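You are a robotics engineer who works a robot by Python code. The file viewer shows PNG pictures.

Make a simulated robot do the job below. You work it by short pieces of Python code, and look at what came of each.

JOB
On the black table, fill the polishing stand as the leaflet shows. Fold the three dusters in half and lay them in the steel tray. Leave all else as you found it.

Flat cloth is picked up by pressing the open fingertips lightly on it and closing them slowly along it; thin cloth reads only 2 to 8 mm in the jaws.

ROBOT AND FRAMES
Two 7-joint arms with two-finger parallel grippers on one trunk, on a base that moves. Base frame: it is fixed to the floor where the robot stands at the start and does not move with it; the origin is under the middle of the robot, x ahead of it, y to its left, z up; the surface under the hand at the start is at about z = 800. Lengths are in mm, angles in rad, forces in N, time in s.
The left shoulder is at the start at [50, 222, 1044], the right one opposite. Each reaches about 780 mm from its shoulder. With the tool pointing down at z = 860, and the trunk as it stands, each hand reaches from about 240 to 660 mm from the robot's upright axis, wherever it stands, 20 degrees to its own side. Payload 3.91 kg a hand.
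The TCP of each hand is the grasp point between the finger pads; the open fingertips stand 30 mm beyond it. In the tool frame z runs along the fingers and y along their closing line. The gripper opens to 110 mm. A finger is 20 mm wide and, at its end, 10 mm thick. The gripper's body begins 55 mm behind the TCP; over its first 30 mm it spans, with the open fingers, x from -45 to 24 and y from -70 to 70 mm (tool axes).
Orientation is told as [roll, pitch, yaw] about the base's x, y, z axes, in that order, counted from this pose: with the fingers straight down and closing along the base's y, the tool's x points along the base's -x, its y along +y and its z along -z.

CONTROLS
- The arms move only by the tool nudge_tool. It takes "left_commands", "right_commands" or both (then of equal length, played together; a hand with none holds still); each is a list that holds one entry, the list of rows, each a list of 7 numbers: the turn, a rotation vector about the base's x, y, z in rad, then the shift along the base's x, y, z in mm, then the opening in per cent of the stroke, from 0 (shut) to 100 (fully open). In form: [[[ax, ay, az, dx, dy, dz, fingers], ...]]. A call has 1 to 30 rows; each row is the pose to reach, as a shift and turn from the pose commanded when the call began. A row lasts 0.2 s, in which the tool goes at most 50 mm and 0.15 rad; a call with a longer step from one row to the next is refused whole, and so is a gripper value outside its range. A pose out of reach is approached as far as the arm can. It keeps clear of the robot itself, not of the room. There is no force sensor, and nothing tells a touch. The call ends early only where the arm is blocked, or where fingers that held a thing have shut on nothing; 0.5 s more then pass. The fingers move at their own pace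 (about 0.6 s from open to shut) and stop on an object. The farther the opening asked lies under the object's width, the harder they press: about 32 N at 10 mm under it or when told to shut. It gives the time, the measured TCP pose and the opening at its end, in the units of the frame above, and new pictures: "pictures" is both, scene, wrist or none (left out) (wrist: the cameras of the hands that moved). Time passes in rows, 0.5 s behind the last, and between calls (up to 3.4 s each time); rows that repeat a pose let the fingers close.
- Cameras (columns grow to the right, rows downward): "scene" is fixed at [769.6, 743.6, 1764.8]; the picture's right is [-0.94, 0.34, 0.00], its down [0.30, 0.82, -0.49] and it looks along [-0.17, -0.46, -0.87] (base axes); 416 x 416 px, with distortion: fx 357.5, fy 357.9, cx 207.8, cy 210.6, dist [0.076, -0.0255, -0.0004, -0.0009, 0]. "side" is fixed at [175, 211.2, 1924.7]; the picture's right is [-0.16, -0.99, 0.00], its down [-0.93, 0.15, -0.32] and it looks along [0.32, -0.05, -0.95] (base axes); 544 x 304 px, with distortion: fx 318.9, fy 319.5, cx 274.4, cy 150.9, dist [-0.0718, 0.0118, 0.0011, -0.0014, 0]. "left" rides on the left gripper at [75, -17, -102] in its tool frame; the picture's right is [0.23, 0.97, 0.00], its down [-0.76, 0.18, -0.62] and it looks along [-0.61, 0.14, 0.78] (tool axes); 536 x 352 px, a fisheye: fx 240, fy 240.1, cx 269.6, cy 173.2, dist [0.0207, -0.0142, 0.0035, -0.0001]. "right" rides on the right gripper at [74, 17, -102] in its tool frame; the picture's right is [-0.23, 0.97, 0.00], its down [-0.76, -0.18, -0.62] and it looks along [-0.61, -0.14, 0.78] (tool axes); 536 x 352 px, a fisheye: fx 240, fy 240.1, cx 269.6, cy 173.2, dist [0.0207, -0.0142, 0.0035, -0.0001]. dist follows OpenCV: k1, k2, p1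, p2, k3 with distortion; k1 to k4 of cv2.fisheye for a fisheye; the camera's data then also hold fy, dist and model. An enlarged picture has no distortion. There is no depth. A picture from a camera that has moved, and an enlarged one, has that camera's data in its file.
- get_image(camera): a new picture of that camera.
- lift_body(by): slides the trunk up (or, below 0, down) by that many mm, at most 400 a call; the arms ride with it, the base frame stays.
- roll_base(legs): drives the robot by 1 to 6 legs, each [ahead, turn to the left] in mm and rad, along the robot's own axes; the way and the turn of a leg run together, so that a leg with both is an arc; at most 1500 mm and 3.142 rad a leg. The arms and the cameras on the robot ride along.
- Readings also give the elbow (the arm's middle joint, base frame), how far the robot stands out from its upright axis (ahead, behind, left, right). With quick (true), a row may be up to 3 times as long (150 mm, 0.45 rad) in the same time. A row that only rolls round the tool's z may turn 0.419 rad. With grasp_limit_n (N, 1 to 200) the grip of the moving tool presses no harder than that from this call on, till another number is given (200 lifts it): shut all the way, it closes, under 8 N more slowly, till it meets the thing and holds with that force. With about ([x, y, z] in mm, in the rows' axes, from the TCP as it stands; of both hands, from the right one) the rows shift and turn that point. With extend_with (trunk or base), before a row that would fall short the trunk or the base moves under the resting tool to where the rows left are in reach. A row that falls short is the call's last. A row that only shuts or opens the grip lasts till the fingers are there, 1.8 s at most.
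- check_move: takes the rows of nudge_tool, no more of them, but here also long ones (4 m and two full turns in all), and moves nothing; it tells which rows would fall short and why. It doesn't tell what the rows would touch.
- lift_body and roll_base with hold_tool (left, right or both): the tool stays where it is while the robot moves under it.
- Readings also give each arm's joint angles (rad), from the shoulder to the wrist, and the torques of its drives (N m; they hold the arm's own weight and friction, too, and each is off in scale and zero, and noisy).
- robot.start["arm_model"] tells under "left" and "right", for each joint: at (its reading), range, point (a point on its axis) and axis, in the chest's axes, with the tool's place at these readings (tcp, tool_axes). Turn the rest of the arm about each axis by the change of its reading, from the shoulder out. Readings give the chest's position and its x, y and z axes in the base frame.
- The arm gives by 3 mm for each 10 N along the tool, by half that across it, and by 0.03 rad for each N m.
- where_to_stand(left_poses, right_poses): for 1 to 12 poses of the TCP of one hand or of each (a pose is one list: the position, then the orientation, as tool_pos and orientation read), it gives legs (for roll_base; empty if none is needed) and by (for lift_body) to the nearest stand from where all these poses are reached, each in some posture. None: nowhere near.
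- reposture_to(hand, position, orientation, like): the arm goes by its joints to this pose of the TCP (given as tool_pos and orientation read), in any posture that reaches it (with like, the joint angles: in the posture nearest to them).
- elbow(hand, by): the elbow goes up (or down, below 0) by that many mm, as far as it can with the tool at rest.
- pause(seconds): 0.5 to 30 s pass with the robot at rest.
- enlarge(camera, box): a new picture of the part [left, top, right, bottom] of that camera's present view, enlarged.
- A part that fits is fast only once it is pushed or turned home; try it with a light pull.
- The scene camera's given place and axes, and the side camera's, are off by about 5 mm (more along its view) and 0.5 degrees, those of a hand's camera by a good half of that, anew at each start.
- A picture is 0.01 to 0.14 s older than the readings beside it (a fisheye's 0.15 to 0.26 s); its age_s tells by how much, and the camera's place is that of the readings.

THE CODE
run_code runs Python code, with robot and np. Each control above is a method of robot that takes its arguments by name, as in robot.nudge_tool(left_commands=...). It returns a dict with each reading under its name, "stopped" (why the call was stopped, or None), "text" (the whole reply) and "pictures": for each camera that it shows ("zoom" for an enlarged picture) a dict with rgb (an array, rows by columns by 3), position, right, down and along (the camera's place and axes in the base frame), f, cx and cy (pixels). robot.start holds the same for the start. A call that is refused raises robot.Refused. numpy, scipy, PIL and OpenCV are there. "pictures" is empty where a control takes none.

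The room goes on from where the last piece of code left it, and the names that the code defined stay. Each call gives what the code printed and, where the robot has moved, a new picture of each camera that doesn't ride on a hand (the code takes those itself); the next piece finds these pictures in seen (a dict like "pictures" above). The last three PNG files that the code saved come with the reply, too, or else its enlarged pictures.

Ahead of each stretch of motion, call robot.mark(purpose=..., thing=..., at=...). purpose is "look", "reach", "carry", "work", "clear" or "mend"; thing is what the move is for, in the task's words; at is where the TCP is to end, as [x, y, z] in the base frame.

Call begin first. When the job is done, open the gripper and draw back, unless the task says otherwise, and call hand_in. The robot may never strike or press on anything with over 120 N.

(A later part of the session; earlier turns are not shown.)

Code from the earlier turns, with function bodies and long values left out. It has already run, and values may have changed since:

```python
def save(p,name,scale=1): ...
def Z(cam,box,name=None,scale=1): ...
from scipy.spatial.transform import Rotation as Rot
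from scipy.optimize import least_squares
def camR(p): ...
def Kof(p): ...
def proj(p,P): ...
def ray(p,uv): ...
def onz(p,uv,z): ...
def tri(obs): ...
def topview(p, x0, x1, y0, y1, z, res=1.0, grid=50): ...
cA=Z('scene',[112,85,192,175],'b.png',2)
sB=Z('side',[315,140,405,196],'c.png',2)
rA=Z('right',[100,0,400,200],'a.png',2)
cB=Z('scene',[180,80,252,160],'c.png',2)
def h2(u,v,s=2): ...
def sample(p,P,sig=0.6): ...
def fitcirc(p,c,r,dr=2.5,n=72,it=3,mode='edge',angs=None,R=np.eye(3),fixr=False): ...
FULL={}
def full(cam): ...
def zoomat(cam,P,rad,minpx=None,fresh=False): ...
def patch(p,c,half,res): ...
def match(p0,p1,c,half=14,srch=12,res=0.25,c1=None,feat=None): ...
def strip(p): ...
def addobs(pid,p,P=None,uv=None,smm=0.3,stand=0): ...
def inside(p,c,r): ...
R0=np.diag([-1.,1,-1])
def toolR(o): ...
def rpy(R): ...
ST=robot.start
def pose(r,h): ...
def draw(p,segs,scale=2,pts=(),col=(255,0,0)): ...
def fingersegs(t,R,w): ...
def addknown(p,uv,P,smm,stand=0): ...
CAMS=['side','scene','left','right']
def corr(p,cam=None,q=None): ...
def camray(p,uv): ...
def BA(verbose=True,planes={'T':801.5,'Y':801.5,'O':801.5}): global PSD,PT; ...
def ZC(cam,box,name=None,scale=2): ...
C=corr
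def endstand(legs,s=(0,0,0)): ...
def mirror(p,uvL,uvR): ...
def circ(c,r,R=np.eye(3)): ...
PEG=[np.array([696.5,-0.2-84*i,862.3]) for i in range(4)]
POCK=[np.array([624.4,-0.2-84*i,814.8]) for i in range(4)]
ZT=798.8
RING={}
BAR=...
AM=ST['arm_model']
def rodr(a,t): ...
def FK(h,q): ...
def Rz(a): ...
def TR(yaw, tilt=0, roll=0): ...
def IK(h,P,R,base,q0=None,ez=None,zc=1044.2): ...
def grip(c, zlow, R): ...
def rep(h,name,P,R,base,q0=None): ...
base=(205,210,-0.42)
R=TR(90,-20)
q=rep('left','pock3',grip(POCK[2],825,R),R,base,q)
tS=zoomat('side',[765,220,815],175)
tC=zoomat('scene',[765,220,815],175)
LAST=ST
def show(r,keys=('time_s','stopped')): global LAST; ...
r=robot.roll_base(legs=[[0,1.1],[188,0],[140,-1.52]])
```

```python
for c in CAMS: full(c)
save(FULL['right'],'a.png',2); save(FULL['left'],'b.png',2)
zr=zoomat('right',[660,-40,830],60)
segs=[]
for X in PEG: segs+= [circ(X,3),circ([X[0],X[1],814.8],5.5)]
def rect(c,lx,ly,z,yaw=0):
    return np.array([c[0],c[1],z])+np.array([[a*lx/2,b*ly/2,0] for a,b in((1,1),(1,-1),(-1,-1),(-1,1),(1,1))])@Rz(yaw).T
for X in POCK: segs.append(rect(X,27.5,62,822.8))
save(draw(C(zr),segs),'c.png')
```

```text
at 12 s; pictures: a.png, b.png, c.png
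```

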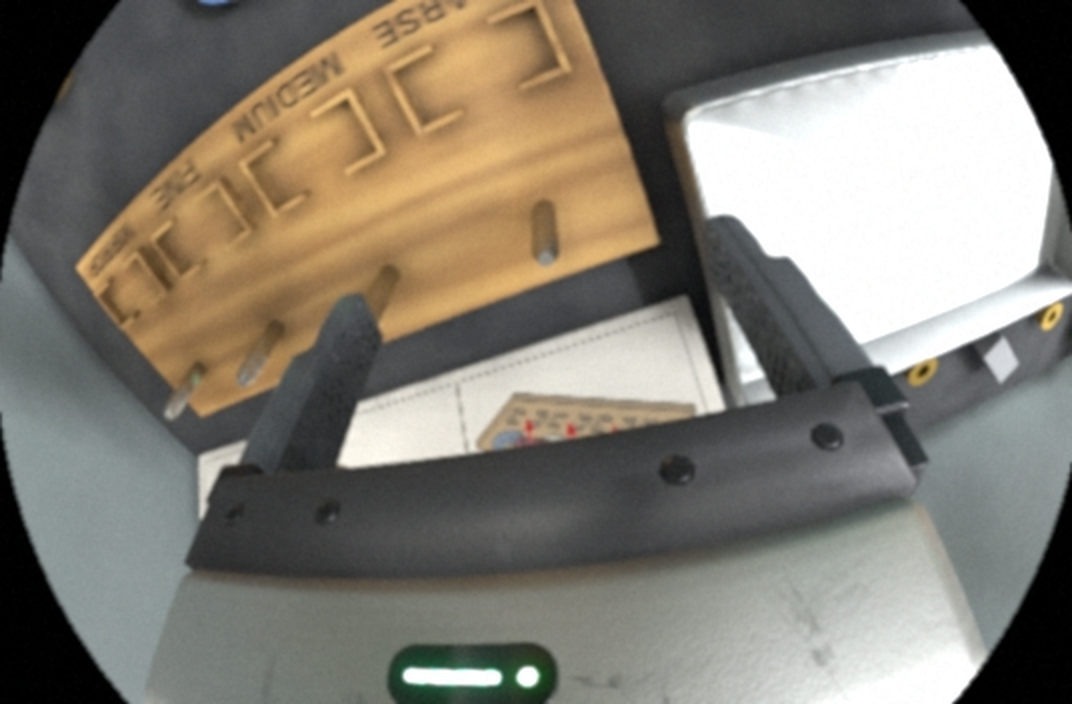

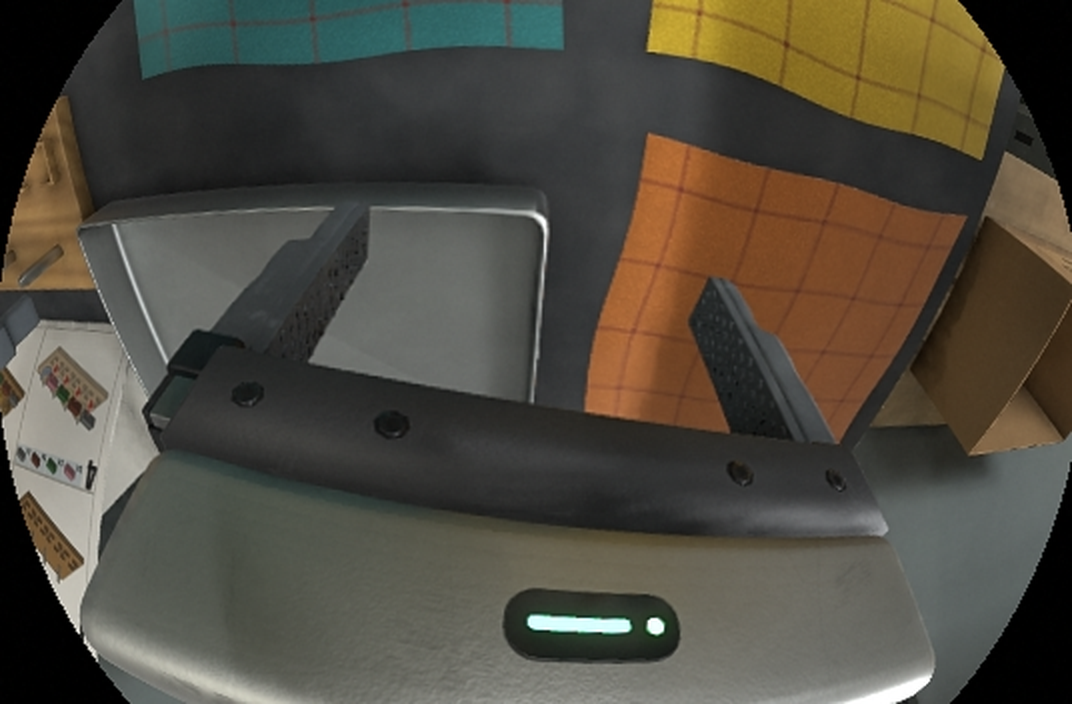

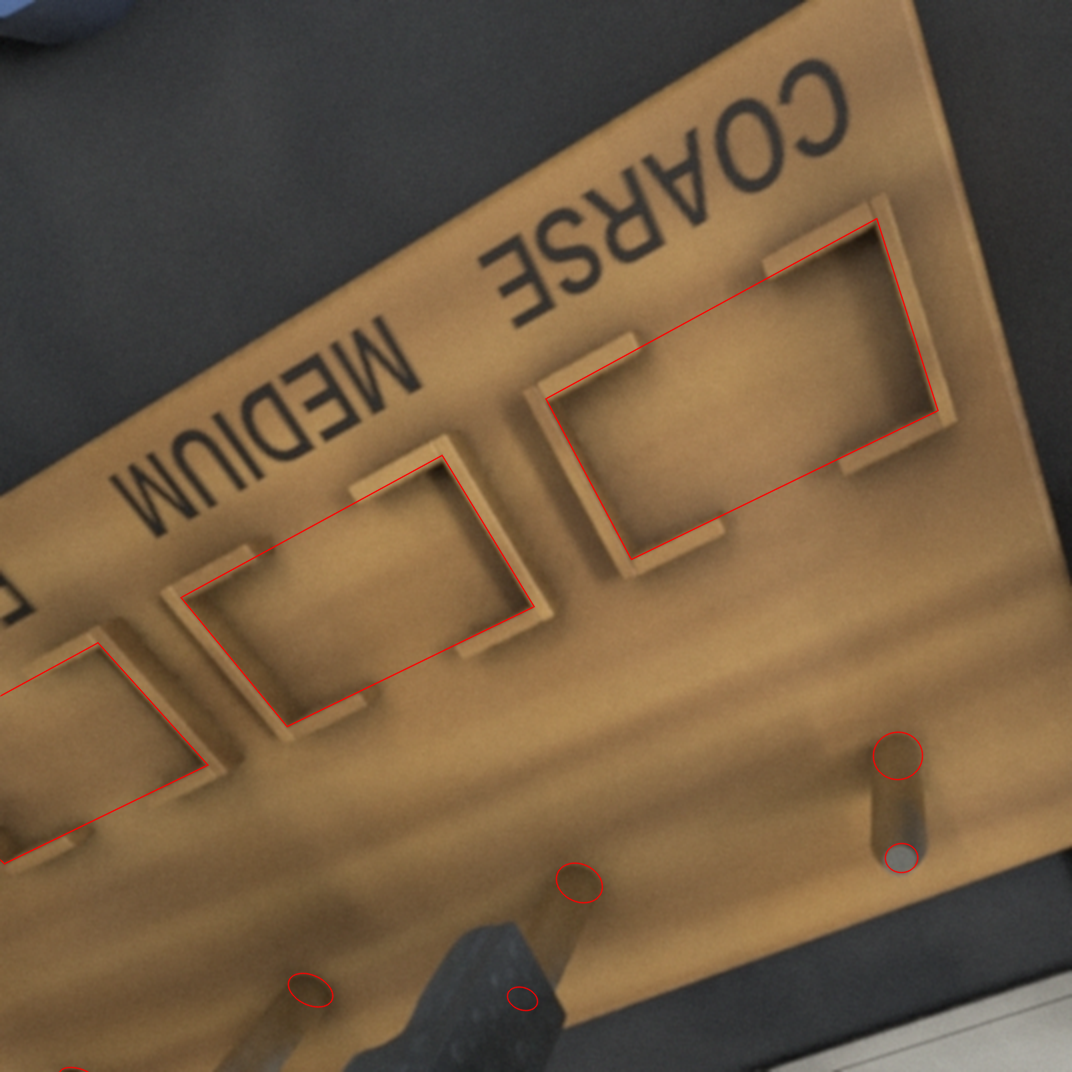

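```python
from scipy.spatial.transform import Slerp
CMD={};GR={'left':110.,'right':110.}
def sync(r=None):
    r=r or LAST
    for h in('left','right'): CMD[h]=pose(r,h)
sync()
def W(P=None,R=None,g=None,v=45,b=0): return dict(P=P,R=R,g=g,v=v,b=b)
def dense(h,wps,start=None):
    P0,Rr,g0=start or (CMD[h][0],CMD[h][1],GR[h])
    N=[(np.array(P0,float),Rot.from_matrix(Rr),g0,45,0)]
    for w in wps:
        p=N[-1]
        N.append((p[0] if w['P'] is None else np.array(w['P'],float),p[1] if w['R'] is None else Rot.from_matrix(w['R']),p[2] if w['g'] is None else w['g'],w['v'],w['b']))
    def lerp(a,b,t): return (a[0]+(b[0]-a[0])*t, Rot.from_rotvec((b[1]*a[1].inv()).as_rotvec()*t)*a[1], a[2]+(b[2]-a[2])*t)
    out=[];cur=N[0][:3]
    for i in range(1,len(N)):
        a,b=N[i-1],N[i]; L=np.linalg.norm(b[0]-a[0])
        if b[4]>0 and i<len(N)-1 and L>1e-6:
            c=N[i+1]; L2=np.linalg.norm(c[0]-b[0])
            e=lerp(a,b,1-min(b[4]/L,0.5 if a[4]>0 else 0.9)); f=lerp(b,c,min(b[4]/L2,0.5 if c[4]>0 else 0.9))
            for t in np.linspace(0,1,40)[1:]: out.append(lerp(cur,e,t)+(b[3],False))
            for t in np.linspace(0,1,30)[1:]: out.append(lerp(lerp(e,b,t),lerp(b,f,t),t)+(b[3]+(c[3]-b[3])*t,False))
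            cur=f
        else:
            for t in np.linspace(0,1,40)[1:]: out.append(lerp(cur,b,t)+(b[3],t==1))
            cur=b[:3]
    return [N[0][:3]+(45,True)]+out
def timing(Ds,acc=0.45,wmax=0.135):
    # common timing for one or two dense paths of equal length; unit: rows
    n=len(Ds[0]); ds=np.zeros(n-1); vl=np.ones(n-1)
    for D in Ds:
        dp=np.array([np.linalg.norm(D[i+1][0]-D[i][0]) for i in range(n-1)])
        dr=np.array([(D[i+1][1]*D[i][1].inv()).magnitude() for i in range(n-1)])
        dg=np.array([abs(D[i+1][2]-D[i][2]) for i in range(n-1)])
        ds=np.maximum(ds,np.maximum(np.maximum(dp/45,dr/wmax),dg/40))
    ds=np.maximum(ds,1e-6)
    for D in Ds:
        dp=np.array([np.linalg.norm(D[i+1][0]-D[i][0]) for i in range(n-1)])
        vl=np.minimum(vl,np.array([d[3] for d in D[1:]])*ds/np.maximum(dp,1e-9))
    v=np.minimum(np.r_[vl,1],np.r_[1,vl]); v[[d[4] for d in Ds[0]]]=0.08
    v=np.minimum(v,np.minimum(np.r_[vl,1],np.r_[1,vl]))
    for i in range(n-1): v[i+1]=min(v[i+1],np.sqrt(v[i]**2+2*acc*ds[i]))
    for i in range(n-2,-1,-1): v[i]=min(v[i],np.sqrt(v[i+1]**2+2*acc*ds[i]))
    return np.r_[0,np.cumsum(2*ds/(v[1:]+v[:-1]))]
def resample(D,T,n):
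    out=[]
    for t in np.linspace(0,T[-1],n+1)[1:]:
        i=min(np.searchsorted(T,t,'right')-1,len(T)-2); u=(t-T[i])/(T[i+1]-T[i]); a,b=D[i],D[i+1]
        out.append((a[0]+(b[0]-a[0])*u,(Rot.from_rotvec((b[1]*a[1].inv()).as_rotvec()*u)*a[1]).as_matrix(),a[2]+(b[2]-a[2])*u))
    return out
def plan(h,wps,n=None,start=None):
    D=dense(h,wps,start);T=timing([D]); return resample(D,T,n or max(1,int(np.ceil(T[-1]))))
def torows(h,S):
    P0,R0_=CMD[h]
    return [list(map(float,np.r_[Rot.from_matrix(R@R0_.T).as_rotvec(),P-P0,np.clip(g/1.1,0,100)])) for P,R,g in S]
def run(SS,check=False,**kw):
    n=max(len(s) for s in SS.values()); SS={h:s+[s[-1]]*(n-len(s)) for h,s in SS.items()}
    if check:
        idx=np.unique(np.linspace(0,n-1,min(n,30)).round().astype(int))
        r=robot.check_move(**{h+'_commands':[torows(h,[s[i] for i in idx])] for h,s in SS.items()}); print(n,'rows:',r['text']); return r
    k=int(np.ceil(n/30)); cuts=np.linspace(0,n,k+1).round().astype(int)
    for a,b in zip(cuts[:-1],cuts[1:]):
        r=robot.nudge_tool(**{h+'_commands':[torows(h,s[a:b])] for h,s in SS.items()},**kw)
        if r['stopped']:
            print(r['text']); show(r); sync(r); raise RuntimeError('stopped')
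        for h,s in SS.items(): CMD[h]=(s[b-1][0],s[b-1][1]); GR[h]=s[b-1][2]
    show(r)
    for h in SS:
        P,R=pose(r,h); print('  err',h,(P-CMD[h][0]).round(1),Rot.from_matrix(R@CMD[h][1].T).as_rotvec().round(3),'rows',n)
    extra=[l for l in r['text'].split('\n') if ':' not in l or len(l.split(':')[0])>32]
    if extra: print(extra)
    return r
def hold(h,g,n=1): return [(CMD[h][0],CMD[h][1],g)]*n
def curbase(): 
    c=LAST['chest position'];a=LAST['chest axes'][0]; return (c[0],c[1],np.arctan2(a[1],a[0]))
def sim(h,S,every=3):
    q=LAST[h+'_joint angles']; b=curbase(); E=[];Q=[];Er=[]
    for P,R,g in S[::every]+[S[-1]]:
        q,e,el,d=IK(h,P,R,b,q,zc=LAST['chest position'][2]); E.append(el);Q.append(q);Er.append(e)
    E=np.array(E);Q=np.array(Q); print(h,'elbow y',E[:,1].min().round(),E[:,1].max().round(),'qmin',Q.min(0).round(2),'qmax',Q.max(0).round(2),'err',round(max(Er),1))
up=lambda z: np.array([0,0,z],float)
R=TR(-25,0); Pg=grip(PT['blue'],802,R)
S=plan('right',[W(Pg+up(85),R,76,b=40),W(Pg+up(35),R,74)])
sim('right',S); run({'right':S},check=True)
for k in('tan','yellow','white','ring1'): rep('right',k,grip(PT[k],802,R),R,curbase())
for i in range(4): rep('right',f'peg{i}',grip(PEG[i],875,R),R,curbase())
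```

```text
right elbow y -288.0 -181.0 qmin [ 1.65  0.5  -1.61  1.38 -1.53  1.57 -2.24] qmax [ 1.75  1.07 -1.57  2.14 -1.42  1.66 -1.79] err 0.0
7 rows: every row is in reach
r tan        err  0.0 d 339 elbow [ 188. -312. 1038.] q [ 1.22  1.52 -1.29  2.05 -1.62  1.52 -2.34]
r yellow     err  0.0 d 231 elbow [ 302. -295. 1038.] q [ 1.54  1.14 -1.64  2.47 -1.66  1.52 -1.53]
r white      err  0.0 d 241 elbow [ 115. -300. 1038.] q [ 1.64  1.77 -1.73  2.43 -1.65  1.52 -2.2 ]
r ring1      err  0.0 d 238 elbow [ 215. -312. 1038.] q [ 1.47  1.43 -1.56  2.44 -1.65  1.52 -1.85]
r peg0       err  0.0 d 497 elbow [ 459. -163. 1075.] q [ 1.68  0.43 -1.58  1.26 -1.49  1.64 -2.04]
r peg1       err  0.0 d 502 elbow [ 433. -200. 1075.] q [ 1.69  0.58 -1.6   1.22 -1.49  1.64 -2.22]
r peg2       err  0.0 d 521 elbow [ 414. -222. 1075.] q [ 1.7   0.68 -1.63  1.1  -1.49  1.64 -2.45]
r peg3       err  0.0 d 551 elbow [ 410. -226. 1075.] q [ 1.7   0.7  -1.66  0.84 -1.49  1.64 -2.73]
at 12 s; pictures: scene, side
```

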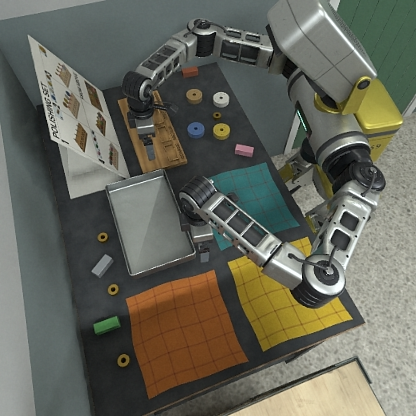

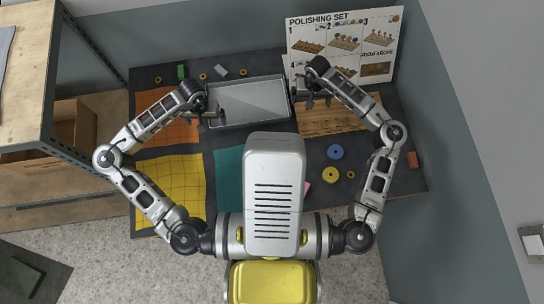

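```python
Rw=TR(-30,0); Pg=grip(PT['blue'],802,Rw)
robot.mark(purpose='reach',thing='blue wheel',at=Pg.round().tolist())
S=plan('right',[W(Pg+up(85),Rw,76,b=40),W(Pg+up(35),Rw,74)])
r=run({'right':S})
z=zoomat('right',PT['blue'],50,fresh=True)
c,rr,e=fitcirc(C(z),PT['blue'],6.25); c2,rr2,e2=fitcirc(C(z),c,29); print(c,rr,c2,rr2,PT['blue'])
t,R=pose(r,'right')
save(draw(C(z),[circ(PT['blue'],29),circ(PT['blue'],6.25)]+fingersegs(t,R,r['right_width'])),'a.png')
```

```text
t 13.3 stopped None base [188.3, 212.7, -0.16] chest [187.6, 213.3, 1044.6]
  left [654.3, 369.1, 943.3] [0.0, 0.0, -0.157] w 110.0 elbow [500.0, 610.0, 1095.0] q [1.824, 0.894, -1.607, 1.798, -1.379, 1.691, -2.227]
  right [511.7, -72.4, 867.0] [-0.002, -0.002, -0.524] w 74.2 elbow [320.0, -288.0, 1051.0] q [1.607, 1.072, -1.569, 2.143, -1.539, 1.592, -1.703]
  err right [-0.4  0.4  0. ] [-0.003 -0.001 -0.   ] rows 7
["right joints allow a turn about the tool's z of: [4.712, -1.222]"]
[511.10561083 -71.06222717 816.80392965] 6.061476455156684 [511.09026168 -71.04518103 816.80392965] 28.501770411994197 [512.07702198 -72.77447432 816.80392965]
at 13 s; pictures: scene, side, a.png
```

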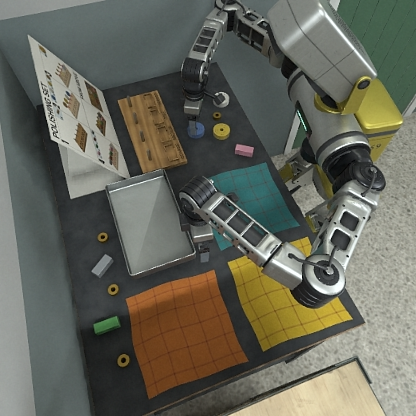

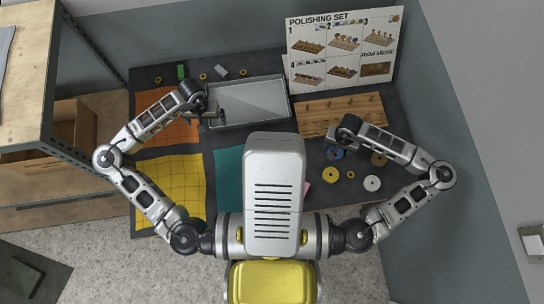

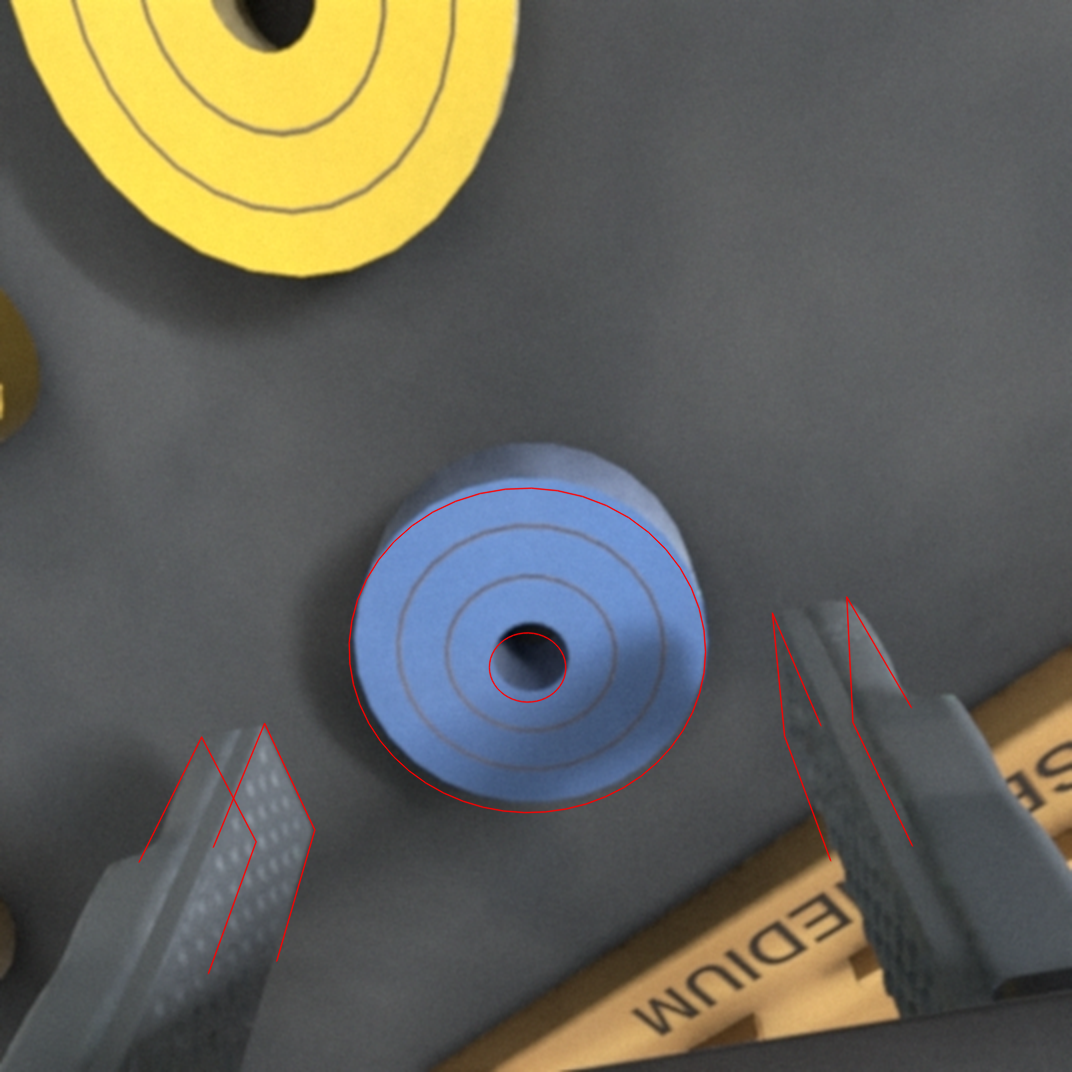

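```python
rr_=robot.get_image(camera='right'); print(rr_['text'])
z=zoomat('right',PT['blue'],50,fresh=True)
def fitz(p,c,r,mode='edge',Rm=np.eye(3),angs=None,dr=2.5):
    # centre in 3D from the known radius
    c=np.array(c,float)
    for i in range(3):
        c1,r1,e=fitcirc(p,c,r,mode=mode,R=Rm,angs=angs,dr=dr); o=np.array(p['position']); c=o+(c1-o)*r/r1; dr=1.5
    return c,e
print(fitz(C(z),PT['blue'],29.05),fitz(C(z),PT['blue'],14,'line'),PT['blue'])
for p in (sB,cB,rA): print(p['cam'],fitcirc(C(p),PT['blue'],29)[:2],fitcirc(C(p),PT['blue'],14,mode='line')[:2],fitcirc(C(p),PT['blue'],21.7,mode='line')[:2])
```

```text
taken
(array([512.14024706, -72.07143807, 813.94155264]), 0.049898976806137085) (array([512.30579729, -72.29207614, 813.37095165]), 0.0457358116238753) [512.07702198 -72.77447432 816.80392965]
side (array([512.03726628, -72.75343284, 816.80392965]), np.float64(28.952011227127805)) (array([512.06788578, -72.76700964, 816.80392965]), np.float64(13.922768916397407)) (array([512.07221035, -72.81849433, 816.80392965]), np.float64(21.86980885067242))
scene (array([512.03370118, -72.59065387, 816.80392965]), np.float64(28.95825810729515)) (array([512.08730724, -72.78317261, 816.80392965]), np.float64(13.8752425213238)) (array([512.0941275 , -72.72637617, 816.80392965]), np.float64(21.836991823444333))
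right (array([512.11518737, -72.77469091, 816.80392965]), np.float64(29.15458344913175)) (array([512.09235111, -72.8236556 , 816.80392965]), np.float64(13.92747617627251)) (array([512.07223163, -72.80915898, 816.80392965]), np.float64(21.913124692927795))
at 13 s; pictures: 125_zoom.png
```

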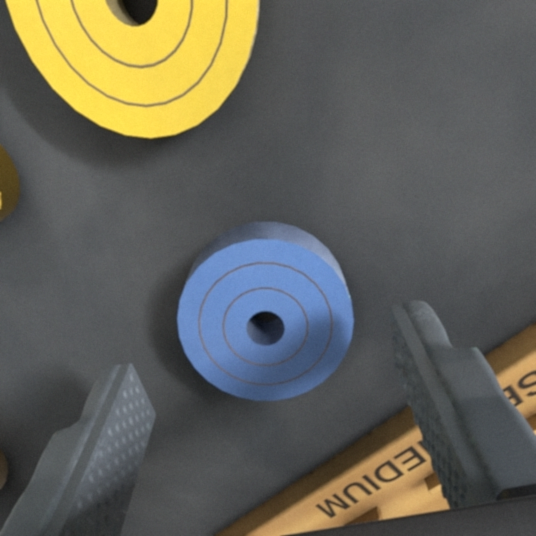

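```python
r=robot.pause(seconds=0.5); show(r)
z=zoomat('right',PT['blue'],50,fresh=True); print(z['age_s'],z['position'])
print(fitz(C(z),PT['blue'],29.05),fitz(C(z),PT['blue'],13.92,'line'),PT['blue'])
```

```text
t 13.8 stopped None base [188.3, 212.7, -0.16] chest [187.7, 213.2, 1044.5]
  left [654.3, 369.1, 943.2] [0.0, 0.0, -0.157] w 110.0 elbow [500.0, 610.0, 1095.0] q [1.824, 0.894, -1.607, 1.798, -1.379, 1.691, -2.227]
  right [511.7, -72.5, 867.2] [-0.002, 0.0, -0.524] w 74.2 elbow [320.0, -288.0, 1051.0] q [1.607, 1.07, -1.567, 2.143, -1.538, 1.593, -1.705]
0.232 [457.5 -20.5 969.3]
(array([512.24130266, -72.61827529, 817.04515928]), 0.05072110266148577) (array([512.10227486, -72.46892422, 817.40554036]), 0.04419118206775785) [512.07702198 -72.77447432 816.80392965]
at 14 s; pictures: scene, side, 128_zoom.png
```

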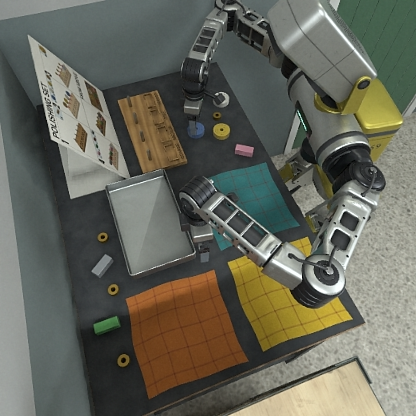

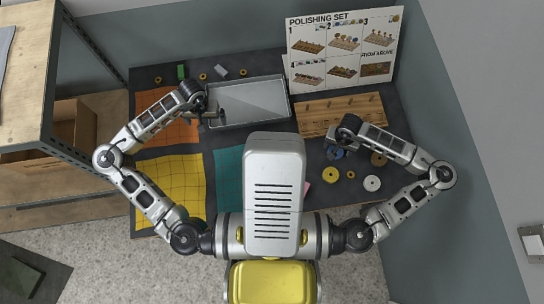

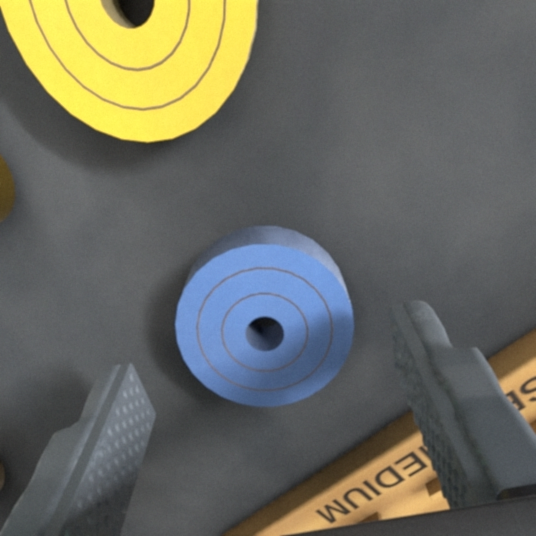

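```python
def terr(h,r=None):
    P,R=pose(r or LAST,h); return P-CMD[h][0]
Pg=grip(PT['blue'],802,Rw)-terr('right')*[1,1,0]
S=plan('right',[W(Pg,Rw,70,v=18)]); S+=[(Pg,Rw,0)]
r=run({'right':S})
assert 52<r['right_width']<60
HELD=dict(off=PT['blue']-pose(r,'right')[0])
print('held offset',HELD)
Ph=np.r_[PEG[3][:2],Pg[2]+(862.3+9-ZT)]
robot.mark(purpose='carry',thing='blue wheel',at=[696,-252,848])
S=plan('right',[W(Pg+up(88),v=35,b=45),W(Ph+up(12),b=15),W(Ph,v=10)]); S+=[S[-1]]
print([round(s[0][2]-Pg[2]+ZT) for s in S],[round(s[0][0]) for s in S])
r=run({'right':S})
t,R=pose(r,'right')
z=zoomat('right',t+HELD['off']-up(15),55,fresh=True)
c,e=fitz(C(z),t+HELD['off'],13.92,'line'); print('wheel top',c,e,'rel',c-t)
def standsegs():
    segs=[]
    for X in PEG: segs+= [circ(X,3),circ([X[0],X[1],814.8],5.5)]
    for X in POCK: segs.append(rect(X,27.5,62,822.8))
    return segs
save(draw(C(z),standsegs()+[circ(c,29),circ(c,6.25)]),'a.png')
z2=zoomat('scene',PEG[3],30); save(draw(C(z2),standsegs()+[circ(c,29),circ(c-up(18),29)]),'b.png')
```

```text
t 15.7 stopped None base [188.3, 212.7, -0.16] chest [187.7, 213.2, 1044.5]
  left [654.3, 369.1, 943.2] [0.0, 0.0, -0.157] w 110.0 elbow [500.0, 610.0, 1095.0] q [1.824, 0.894, -1.607, 1.798, -1.379, 1.691, -2.227]
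  right [512.5, -72.8, 831.7] [-0.003, 0.0, -0.524] w 56.3 elbow [321.0, -287.0, 1037.0] q [1.531, 1.066, -1.607, 2.136, -1.627, 1.524, -1.705]
  err right [ 0.   0.2 -0.3] [-0.003  0.002 -0.   ] rows 4
["right joints allow a turn about the tool's z of: [4.712, -1.222]"]
held offset {'off': array([ -0.42297802,   0.02552568, -14.89607035])}
[812, 841, 875, 886, 886, 885, 884, 884, 882, 871, 871] [512, 512, 520, 547, 578, 609, 640, 670, 692, 696, 696]
t 18.1 stopped None base [188.3, 212.7, -0.16] chest [187.7, 213.2, 1043.7]
  left [654.3, 369.0, 943.2] [0.0, 0.0, -0.157] w 110.0 elbow [500.0, 610.0, 1094.0] q [1.826, 0.894, -1.606, 1.796, -1.377, 1.693, -2.227]
  right [695.9, -251.9, 904.6] [0.0, 0.0, -0.522] w 56.3 elbow [410.0, -227.0, 1064.0] q [1.655, 0.703, -1.539, 0.845, -1.58, 1.677, -2.637]
  err right [-0.6  0.3  0.1] [0.    0.    0.002] rows 11
["right joints allow a turn about the tool's z of: [5.585, -0.349]"]
wheel top [ 695.7194341  -251.62653178  890.17454834] 0.04799227927243788 rel [ -0.1805659    0.27346822 -14.42545166]
at 18 s; pictures: scene, side, a.png, b.png
```

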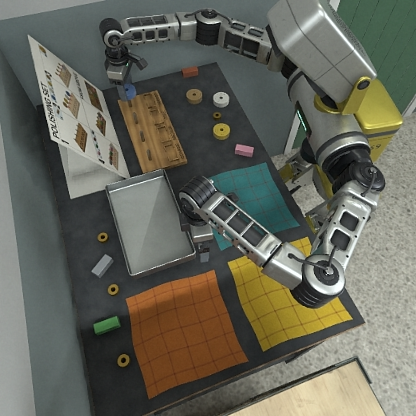

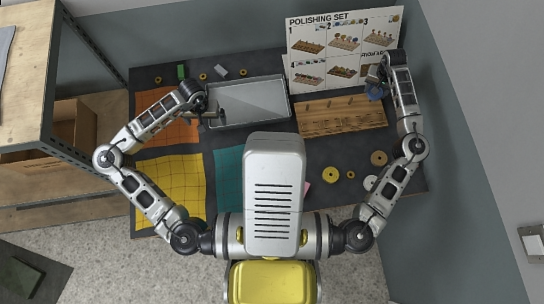

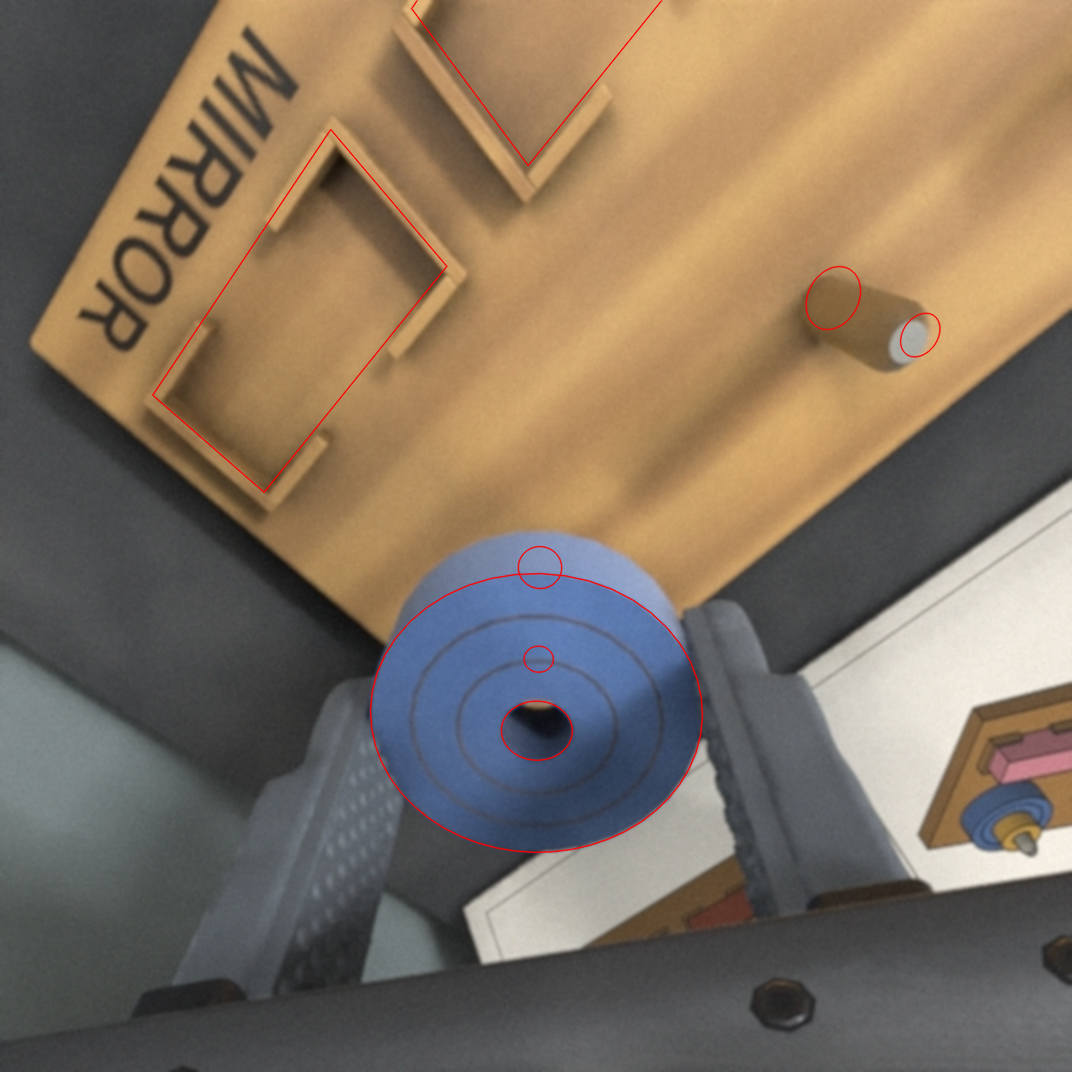

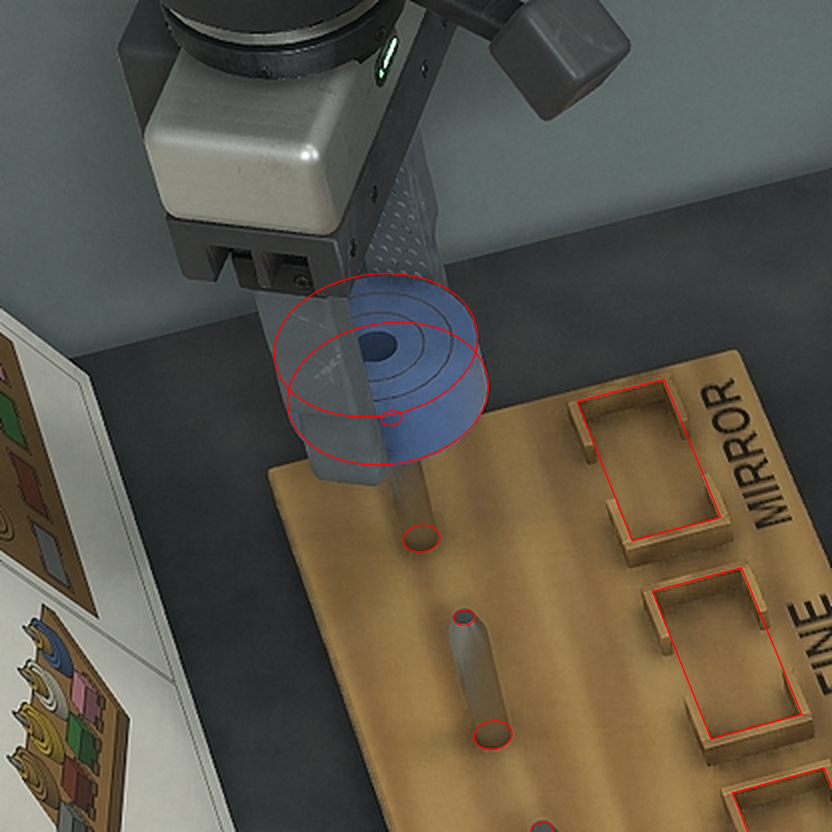

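```python
REF=C(cA)
SPTS=[np.array([589.5,y,814.8]) for y in (20,0,-20,-62,-84,-105,-158,-178,-232,-252,-272)]
def standfix(p,pegs=(),verbose=True):
    p=C(p); rays=[];Xs=[]
    for c in SPTS:
        if inside(p,c,12):
            X,s=match(REF,p,c,half=8,srch=4,res=0.2)
            if s>0.7: rays.append(ray(p,proj(p,X))[0]);Xs.append(c)
    for i in pegs:
        if inside(p,PEG[i],6):
            c,rr,e=fitcirc(p,PEG[i],3.0,dr=2.2,it=4)
            if e<0.15 and abs(rr-3)<0.5: rays.append(ray(p,proj(p,c))[0]);Xs.append(PEG[i])
    A=np.eye(3)*0.02;b=A@np.array(p['position'])
    for d,X in zip(rays,Xs): M=np.eye(3)-np.outer(d,d);A+=M;b+=M@X
    o=np.linalg.solve(A,b); res=[np.linalg.norm((np.eye(3)-np.outer(d,d))@(o-X)) for d,X in zip(rays,Xs)]
    if verbose: print('standfix n',len(Xs),'shift',(o-p['position']).round(2),'res',np.round(res,2))
    return o-p['position']
print(standfix(z,[2]))
def tricirc(c,r,mode,cams=('side','scene')):
    o=[]
    for cam in cams:
        zz=C(zoomat(cam,c,30)); c1,r1,e=fitcirc(zz,c,r,mode=mode,dr=2,fixr=True); o.append((zz,proj(zz,c1)[0])); print('  ',cam,(c1-c).round(2),round(e,2))
    return tri(o)
print(tricirc(c,6.25,'edge'),c)
z3=zoomat('side',PEG[3],30); save(draw(C(z3),standsegs()+[circ(c,29),circ(c,6.25)]),'b.png')
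```

```text
standfix n 3 shift [-0.88  1.12  3.1 ] res [0.04 0.06 0.09]
[-0.8790477   1.12001212  3.09972101]
   side [-0.72  0.08  0.  ] 0.48
   scene [0.36 0.79 0.  ] 0.1
(array([ 695.86461194, -252.31698849,  888.71929455]), [0.15, 0.15]) [ 695.7194341  -251.62653178  890.17454834]
at 18 s; pictures: b.png
```

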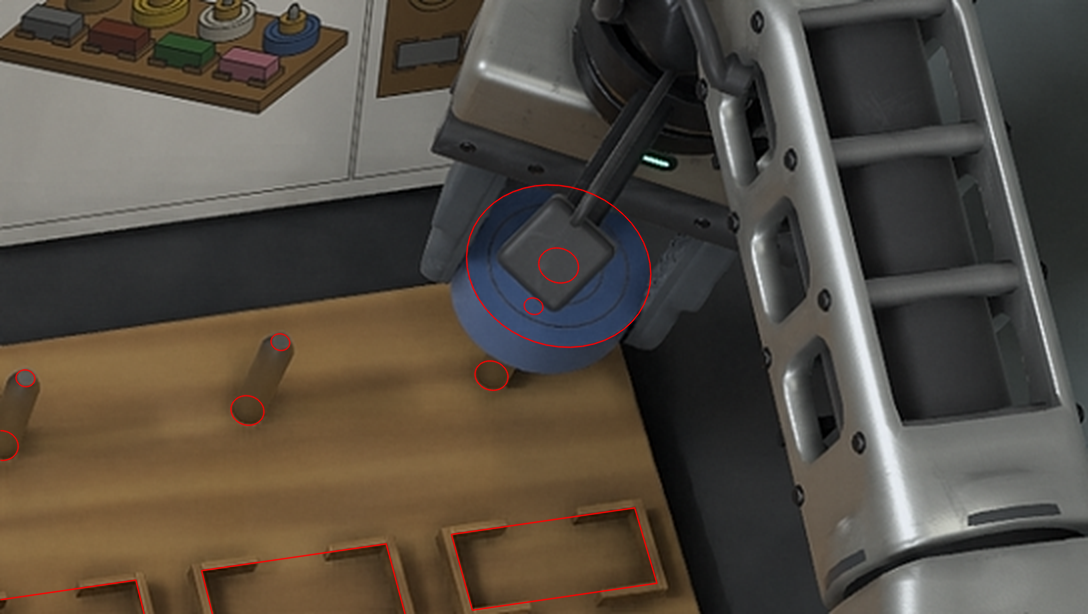

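```python
def lower(h,dxy,zend,vin=8,vout=14,entry=22):
    P0=CMD[h][0]; P1=P0+np.r_[dxy,-5]; 
    e=terr(h)[2]
    S=plan(h,[W(P1,v=6,b=2),W(np.r_[P1[:2],P0[2]-entry],v=vin,b=3),W(np.r_[P1[:2],zend-e+5],v=vout,b=2),W(np.r_[P1[:2],zend-e],v=5)])
    return run({h:S})
r=lower('right',[0.7,-0.4],847.6)
print(r['right_joint torques'])
z2=zoomat('scene',PEG[3]-up(20),30); c=np.r_[PEG[3][:2],832.8]; save(draw(C(z2),standsegs()+[circ(c,29),circ(c-up(18),29)]),'b.png')
```

```text
t 19.8 stopped None base [188.3, 212.7, -0.16] chest [187.6, 213.3, 1043.7]
  left [654.3, 369.1, 943.3] [0.0, 0.0, -0.157] w 110.0 elbow [500.0, 610.0, 1094.0] q [1.826, 0.894, -1.606, 1.796, -1.377, 1.693, -2.227]
  right [697.3, -252.3, 847.7] [0.0, -0.002, -0.524] w 56.3 elbow [409.0, -228.0, 1039.0] q [1.548, 0.71, -1.546, 0.857, -1.592, 1.566, -2.632]
  err right [0.1 0.3 0.2] [-0.001 -0.002 -0.   ] rows 7
["right joints allow a turn about the tool's z of: [5.585, -0.349]"]
[16.55, 0.6, 5.16, 0.19, 0.19, -0.11, -0.16]
at 20 s; pictures: scene, side, b.png
```

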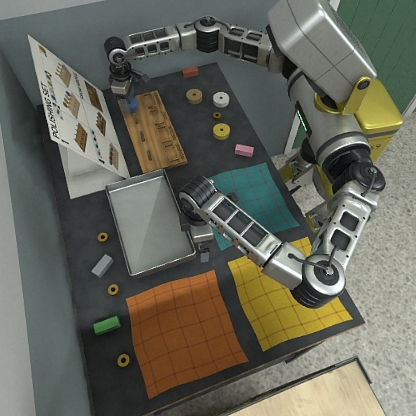

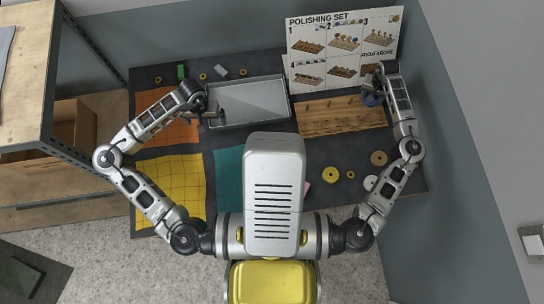

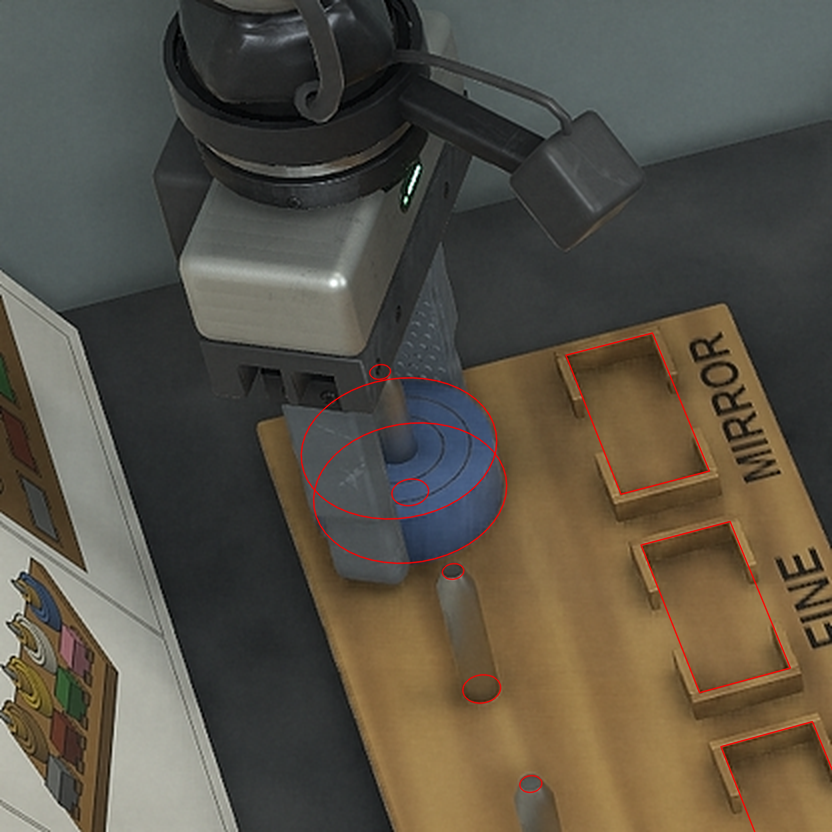

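```python
def release_and_pick(h,name,Pg,R,gopen,gpre,rise=62,pre=62,pre_b=35,via=None,vdown=16):
    robot.mark(purpose='reach',thing=name,at=Pg.round().tolist())
    P0,R0_=CMD[h]; GR[h]=gopen
    wps=[W(P0+up(rise),v=30,b=12)]+(via or [])+[W(Pg+up(pre),R,gpre,b=pre_b),W(Pg+up(14),v=25,b=3),W(Pg,v=9)]
    return plan(h,wps)
def letgo(h,name,g):
    robot.mark(purpose='clear',thing=name,at=CMD[h][0].round().tolist())
    return run({h:hold(h,g)})
def carry_to_peg(h,name,i,R,top,thick,zpick_bottom=ZT,lift=82,via=None,hover=9):
    # top: centre of the held part's top face now
    t,Rt=pose(LAST,h); HELD['tool']=(top-t)@Rt; HELD['Rpick']=Rt
    tgt=np.r_[PEG[i][:2],862.3+hover+thick]; Ph=tgt-R@HELD['tool']
    robot.mark(purpose='carry',thing=name,at=(Ph-up(50)).round().tolist())
    P0=CMD[h][0]
    S=plan(h,[W(P0+up(lift),v=35,b=45)]+(via or [])+[W(Ph+up(10),R,b=12),W(Ph,v=7)])
    return S
def checkheld(h,i,r_out,thick,mode='line',rfit=13.92):
    t,R=pose(LAST,h); c0=t+R@HELD['tool']
    z=zoomat(h,c0-up(8),40 if r_out>20 else 25,fresh=True)
    c,e=fitz(C(z),c0,rfit,mode); print('top by hand cam',c.round(2),round(e,2),'expected',c0.round(2),'-> to peg',(PEG[i]-c)[:2].round(2),(PEG[i]-c0)[:2].round(2))
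    segs=standsegs()+[circ(c,r_out),circ(c,6.25),circ(c-up(thick),r_out)]
    z2=zoomat('scene',PEG[i],30); z3=zoomat('side',PEG[i],30)
    a=draw(C(z),segs,1); b=draw(C(z2),segs,2)[148:684,148:684]; d=np.zeros((536,536,3),np.uint8); d[:]=draw(C(z3),segs,2)[39:575,276:812]
    save(np.hstack([a,b,d]),'a.png'); return c
letgo('right','blue wheel',70)
Pg=grip(PT['white'],802,Rw)
S=release_and_pick('right','white wheel',Pg,Rw,70,72); sim('right',S); run({'right':S},check=True)
print([ (round(s[0][0]),round(s[0][1]),round(s[0][2]-30)) for s in S])
```

```text
t 20.4 stopped None base [188.3, 212.7, -0.16] chest [187.7, 213.2, 1043.7]
  left [654.3, 369.1, 943.2] [0.0, 0.0, -0.157] w 110.0 elbow [500.0, 610.0, 1094.0] q [1.826, 0.894, -1.606, 1.796, -1.377, 1.693, -2.227]
  right [697.3, -252.3, 847.7] [0.0, -0.002, -0.524] w 70.3 elbow [409.0, -228.0, 1039.0] q [1.55, 0.71, -1.546, 0.857, -1.592, 1.566, -2.63]
  err right [0.1 0.3 0.2] [-0.001 -0.002 -0.   ] rows 1
["right joints allow a turn about the tool's z of: [5.585, -0.349]"]
right elbow y -307.0 -228.0 qmin [ 1.05  0.71 -1.82  0.85 -1.65  1.52 -2.63] qmax [ 1.92  1.77 -0.92  2.43 -1.42  1.64 -2.12] err 0.0
14 rows: every row is in reach
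[(697, -253, 830), (697, -253, 857), (684, -250, 879), (643, -240, 877), (602, -231, 875), (561, -221, 873), (520, -212, 871), (479, -202, 869), (438, -193, 867), (398, -183, 864), (377, -179, 844), (377, -179, 821), (377, -179, 810), (377, -179, 802)]
at 20 s; pictures: scene, side
```

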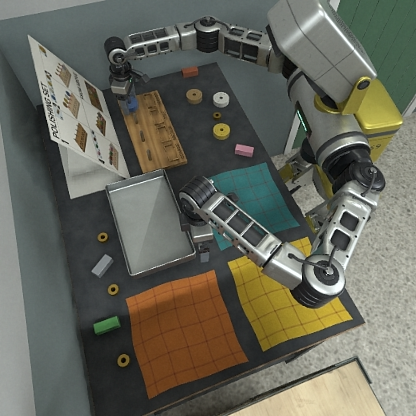

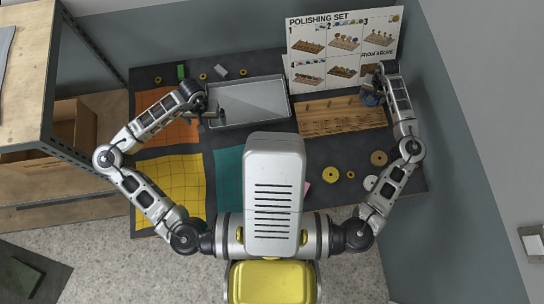

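```python
r=run({'right':S+[(Pg,Rw,0)]})
assert 52<r['right_width']<60
S=carry_to_peg('right','white wheel',2,Rw,PT['white'],18)
print([ (round(s[0][0]),round(s[0][1]),round(s[0][2]-33)) for s in S])
r=run({'right':S})
c=checkheld('right',2,29,18)
```

```text
t 24.5 stopped None base [188.3, 212.7, -0.16] chest [187.7, 213.2, 1044.7]
  left [654.3, 369.1, 943.2] [0.0, 0.0, -0.157] w 110.0 elbow [500.0, 610.0, 1095.0] q [1.827, 0.894, -1.611, 1.798, -1.379, 1.689, -2.227]
  right [376.5, -178.3, 831.7] [0.0, -0.002, -0.524] w 55.2 elbow [115.0, -299.0, 1043.0] q [1.573, 1.773, -1.676, 2.435, -1.651, 1.503, -2.114]
  err right [-0.5  0.3 -0.3] [-0.001 -0.002 -0.   ] rows 15
["right joints allow a turn about the tool's z of: [5.061, -0.873]"]
[(377, -179, 812), (377, -179, 844), (396, -178, 875), (438, -177, 881), (482, -175, 881), (527, -174, 881), (571, -172, 881), (616, -171, 881), (660, -169, 881), (690, -168, 880), (696, -168, 871)]
t 27.3 stopped None base [188.3, 212.7, -0.16] chest [187.7, 213.2, 1041.8]
  left [654.3, 369.0, 943.2] [0.0, 0.0, -0.157] w 110.0 elbow [500.0, 610.0, 1093.0] q [1.833, 0.892, -1.607, 1.794, -1.374, 1.695, -2.229]
  right [695.9, -167.9, 904.2] [0.0, -0.002, -0.524] w 55.2 elbow [414.0, -223.0, 1065.0] q [1.665, 0.684, -1.555, 1.105, -1.539, 1.669, -2.356]
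  err right [-0.1  0.1 -0. ] [-0.001 -0.002 -0.   ] rows 11
["right joints allow a turn about the tool's z of: [5.236, -0.524]"]
top by hand cam [ 696.18 -167.84  889.46] 0.0 expected [ 696.39 -168.16  889.29] -> to peg [ 0.32 -0.36] [ 0.11 -0.04]
at 27 s; pictures: scene, side, a.png
```

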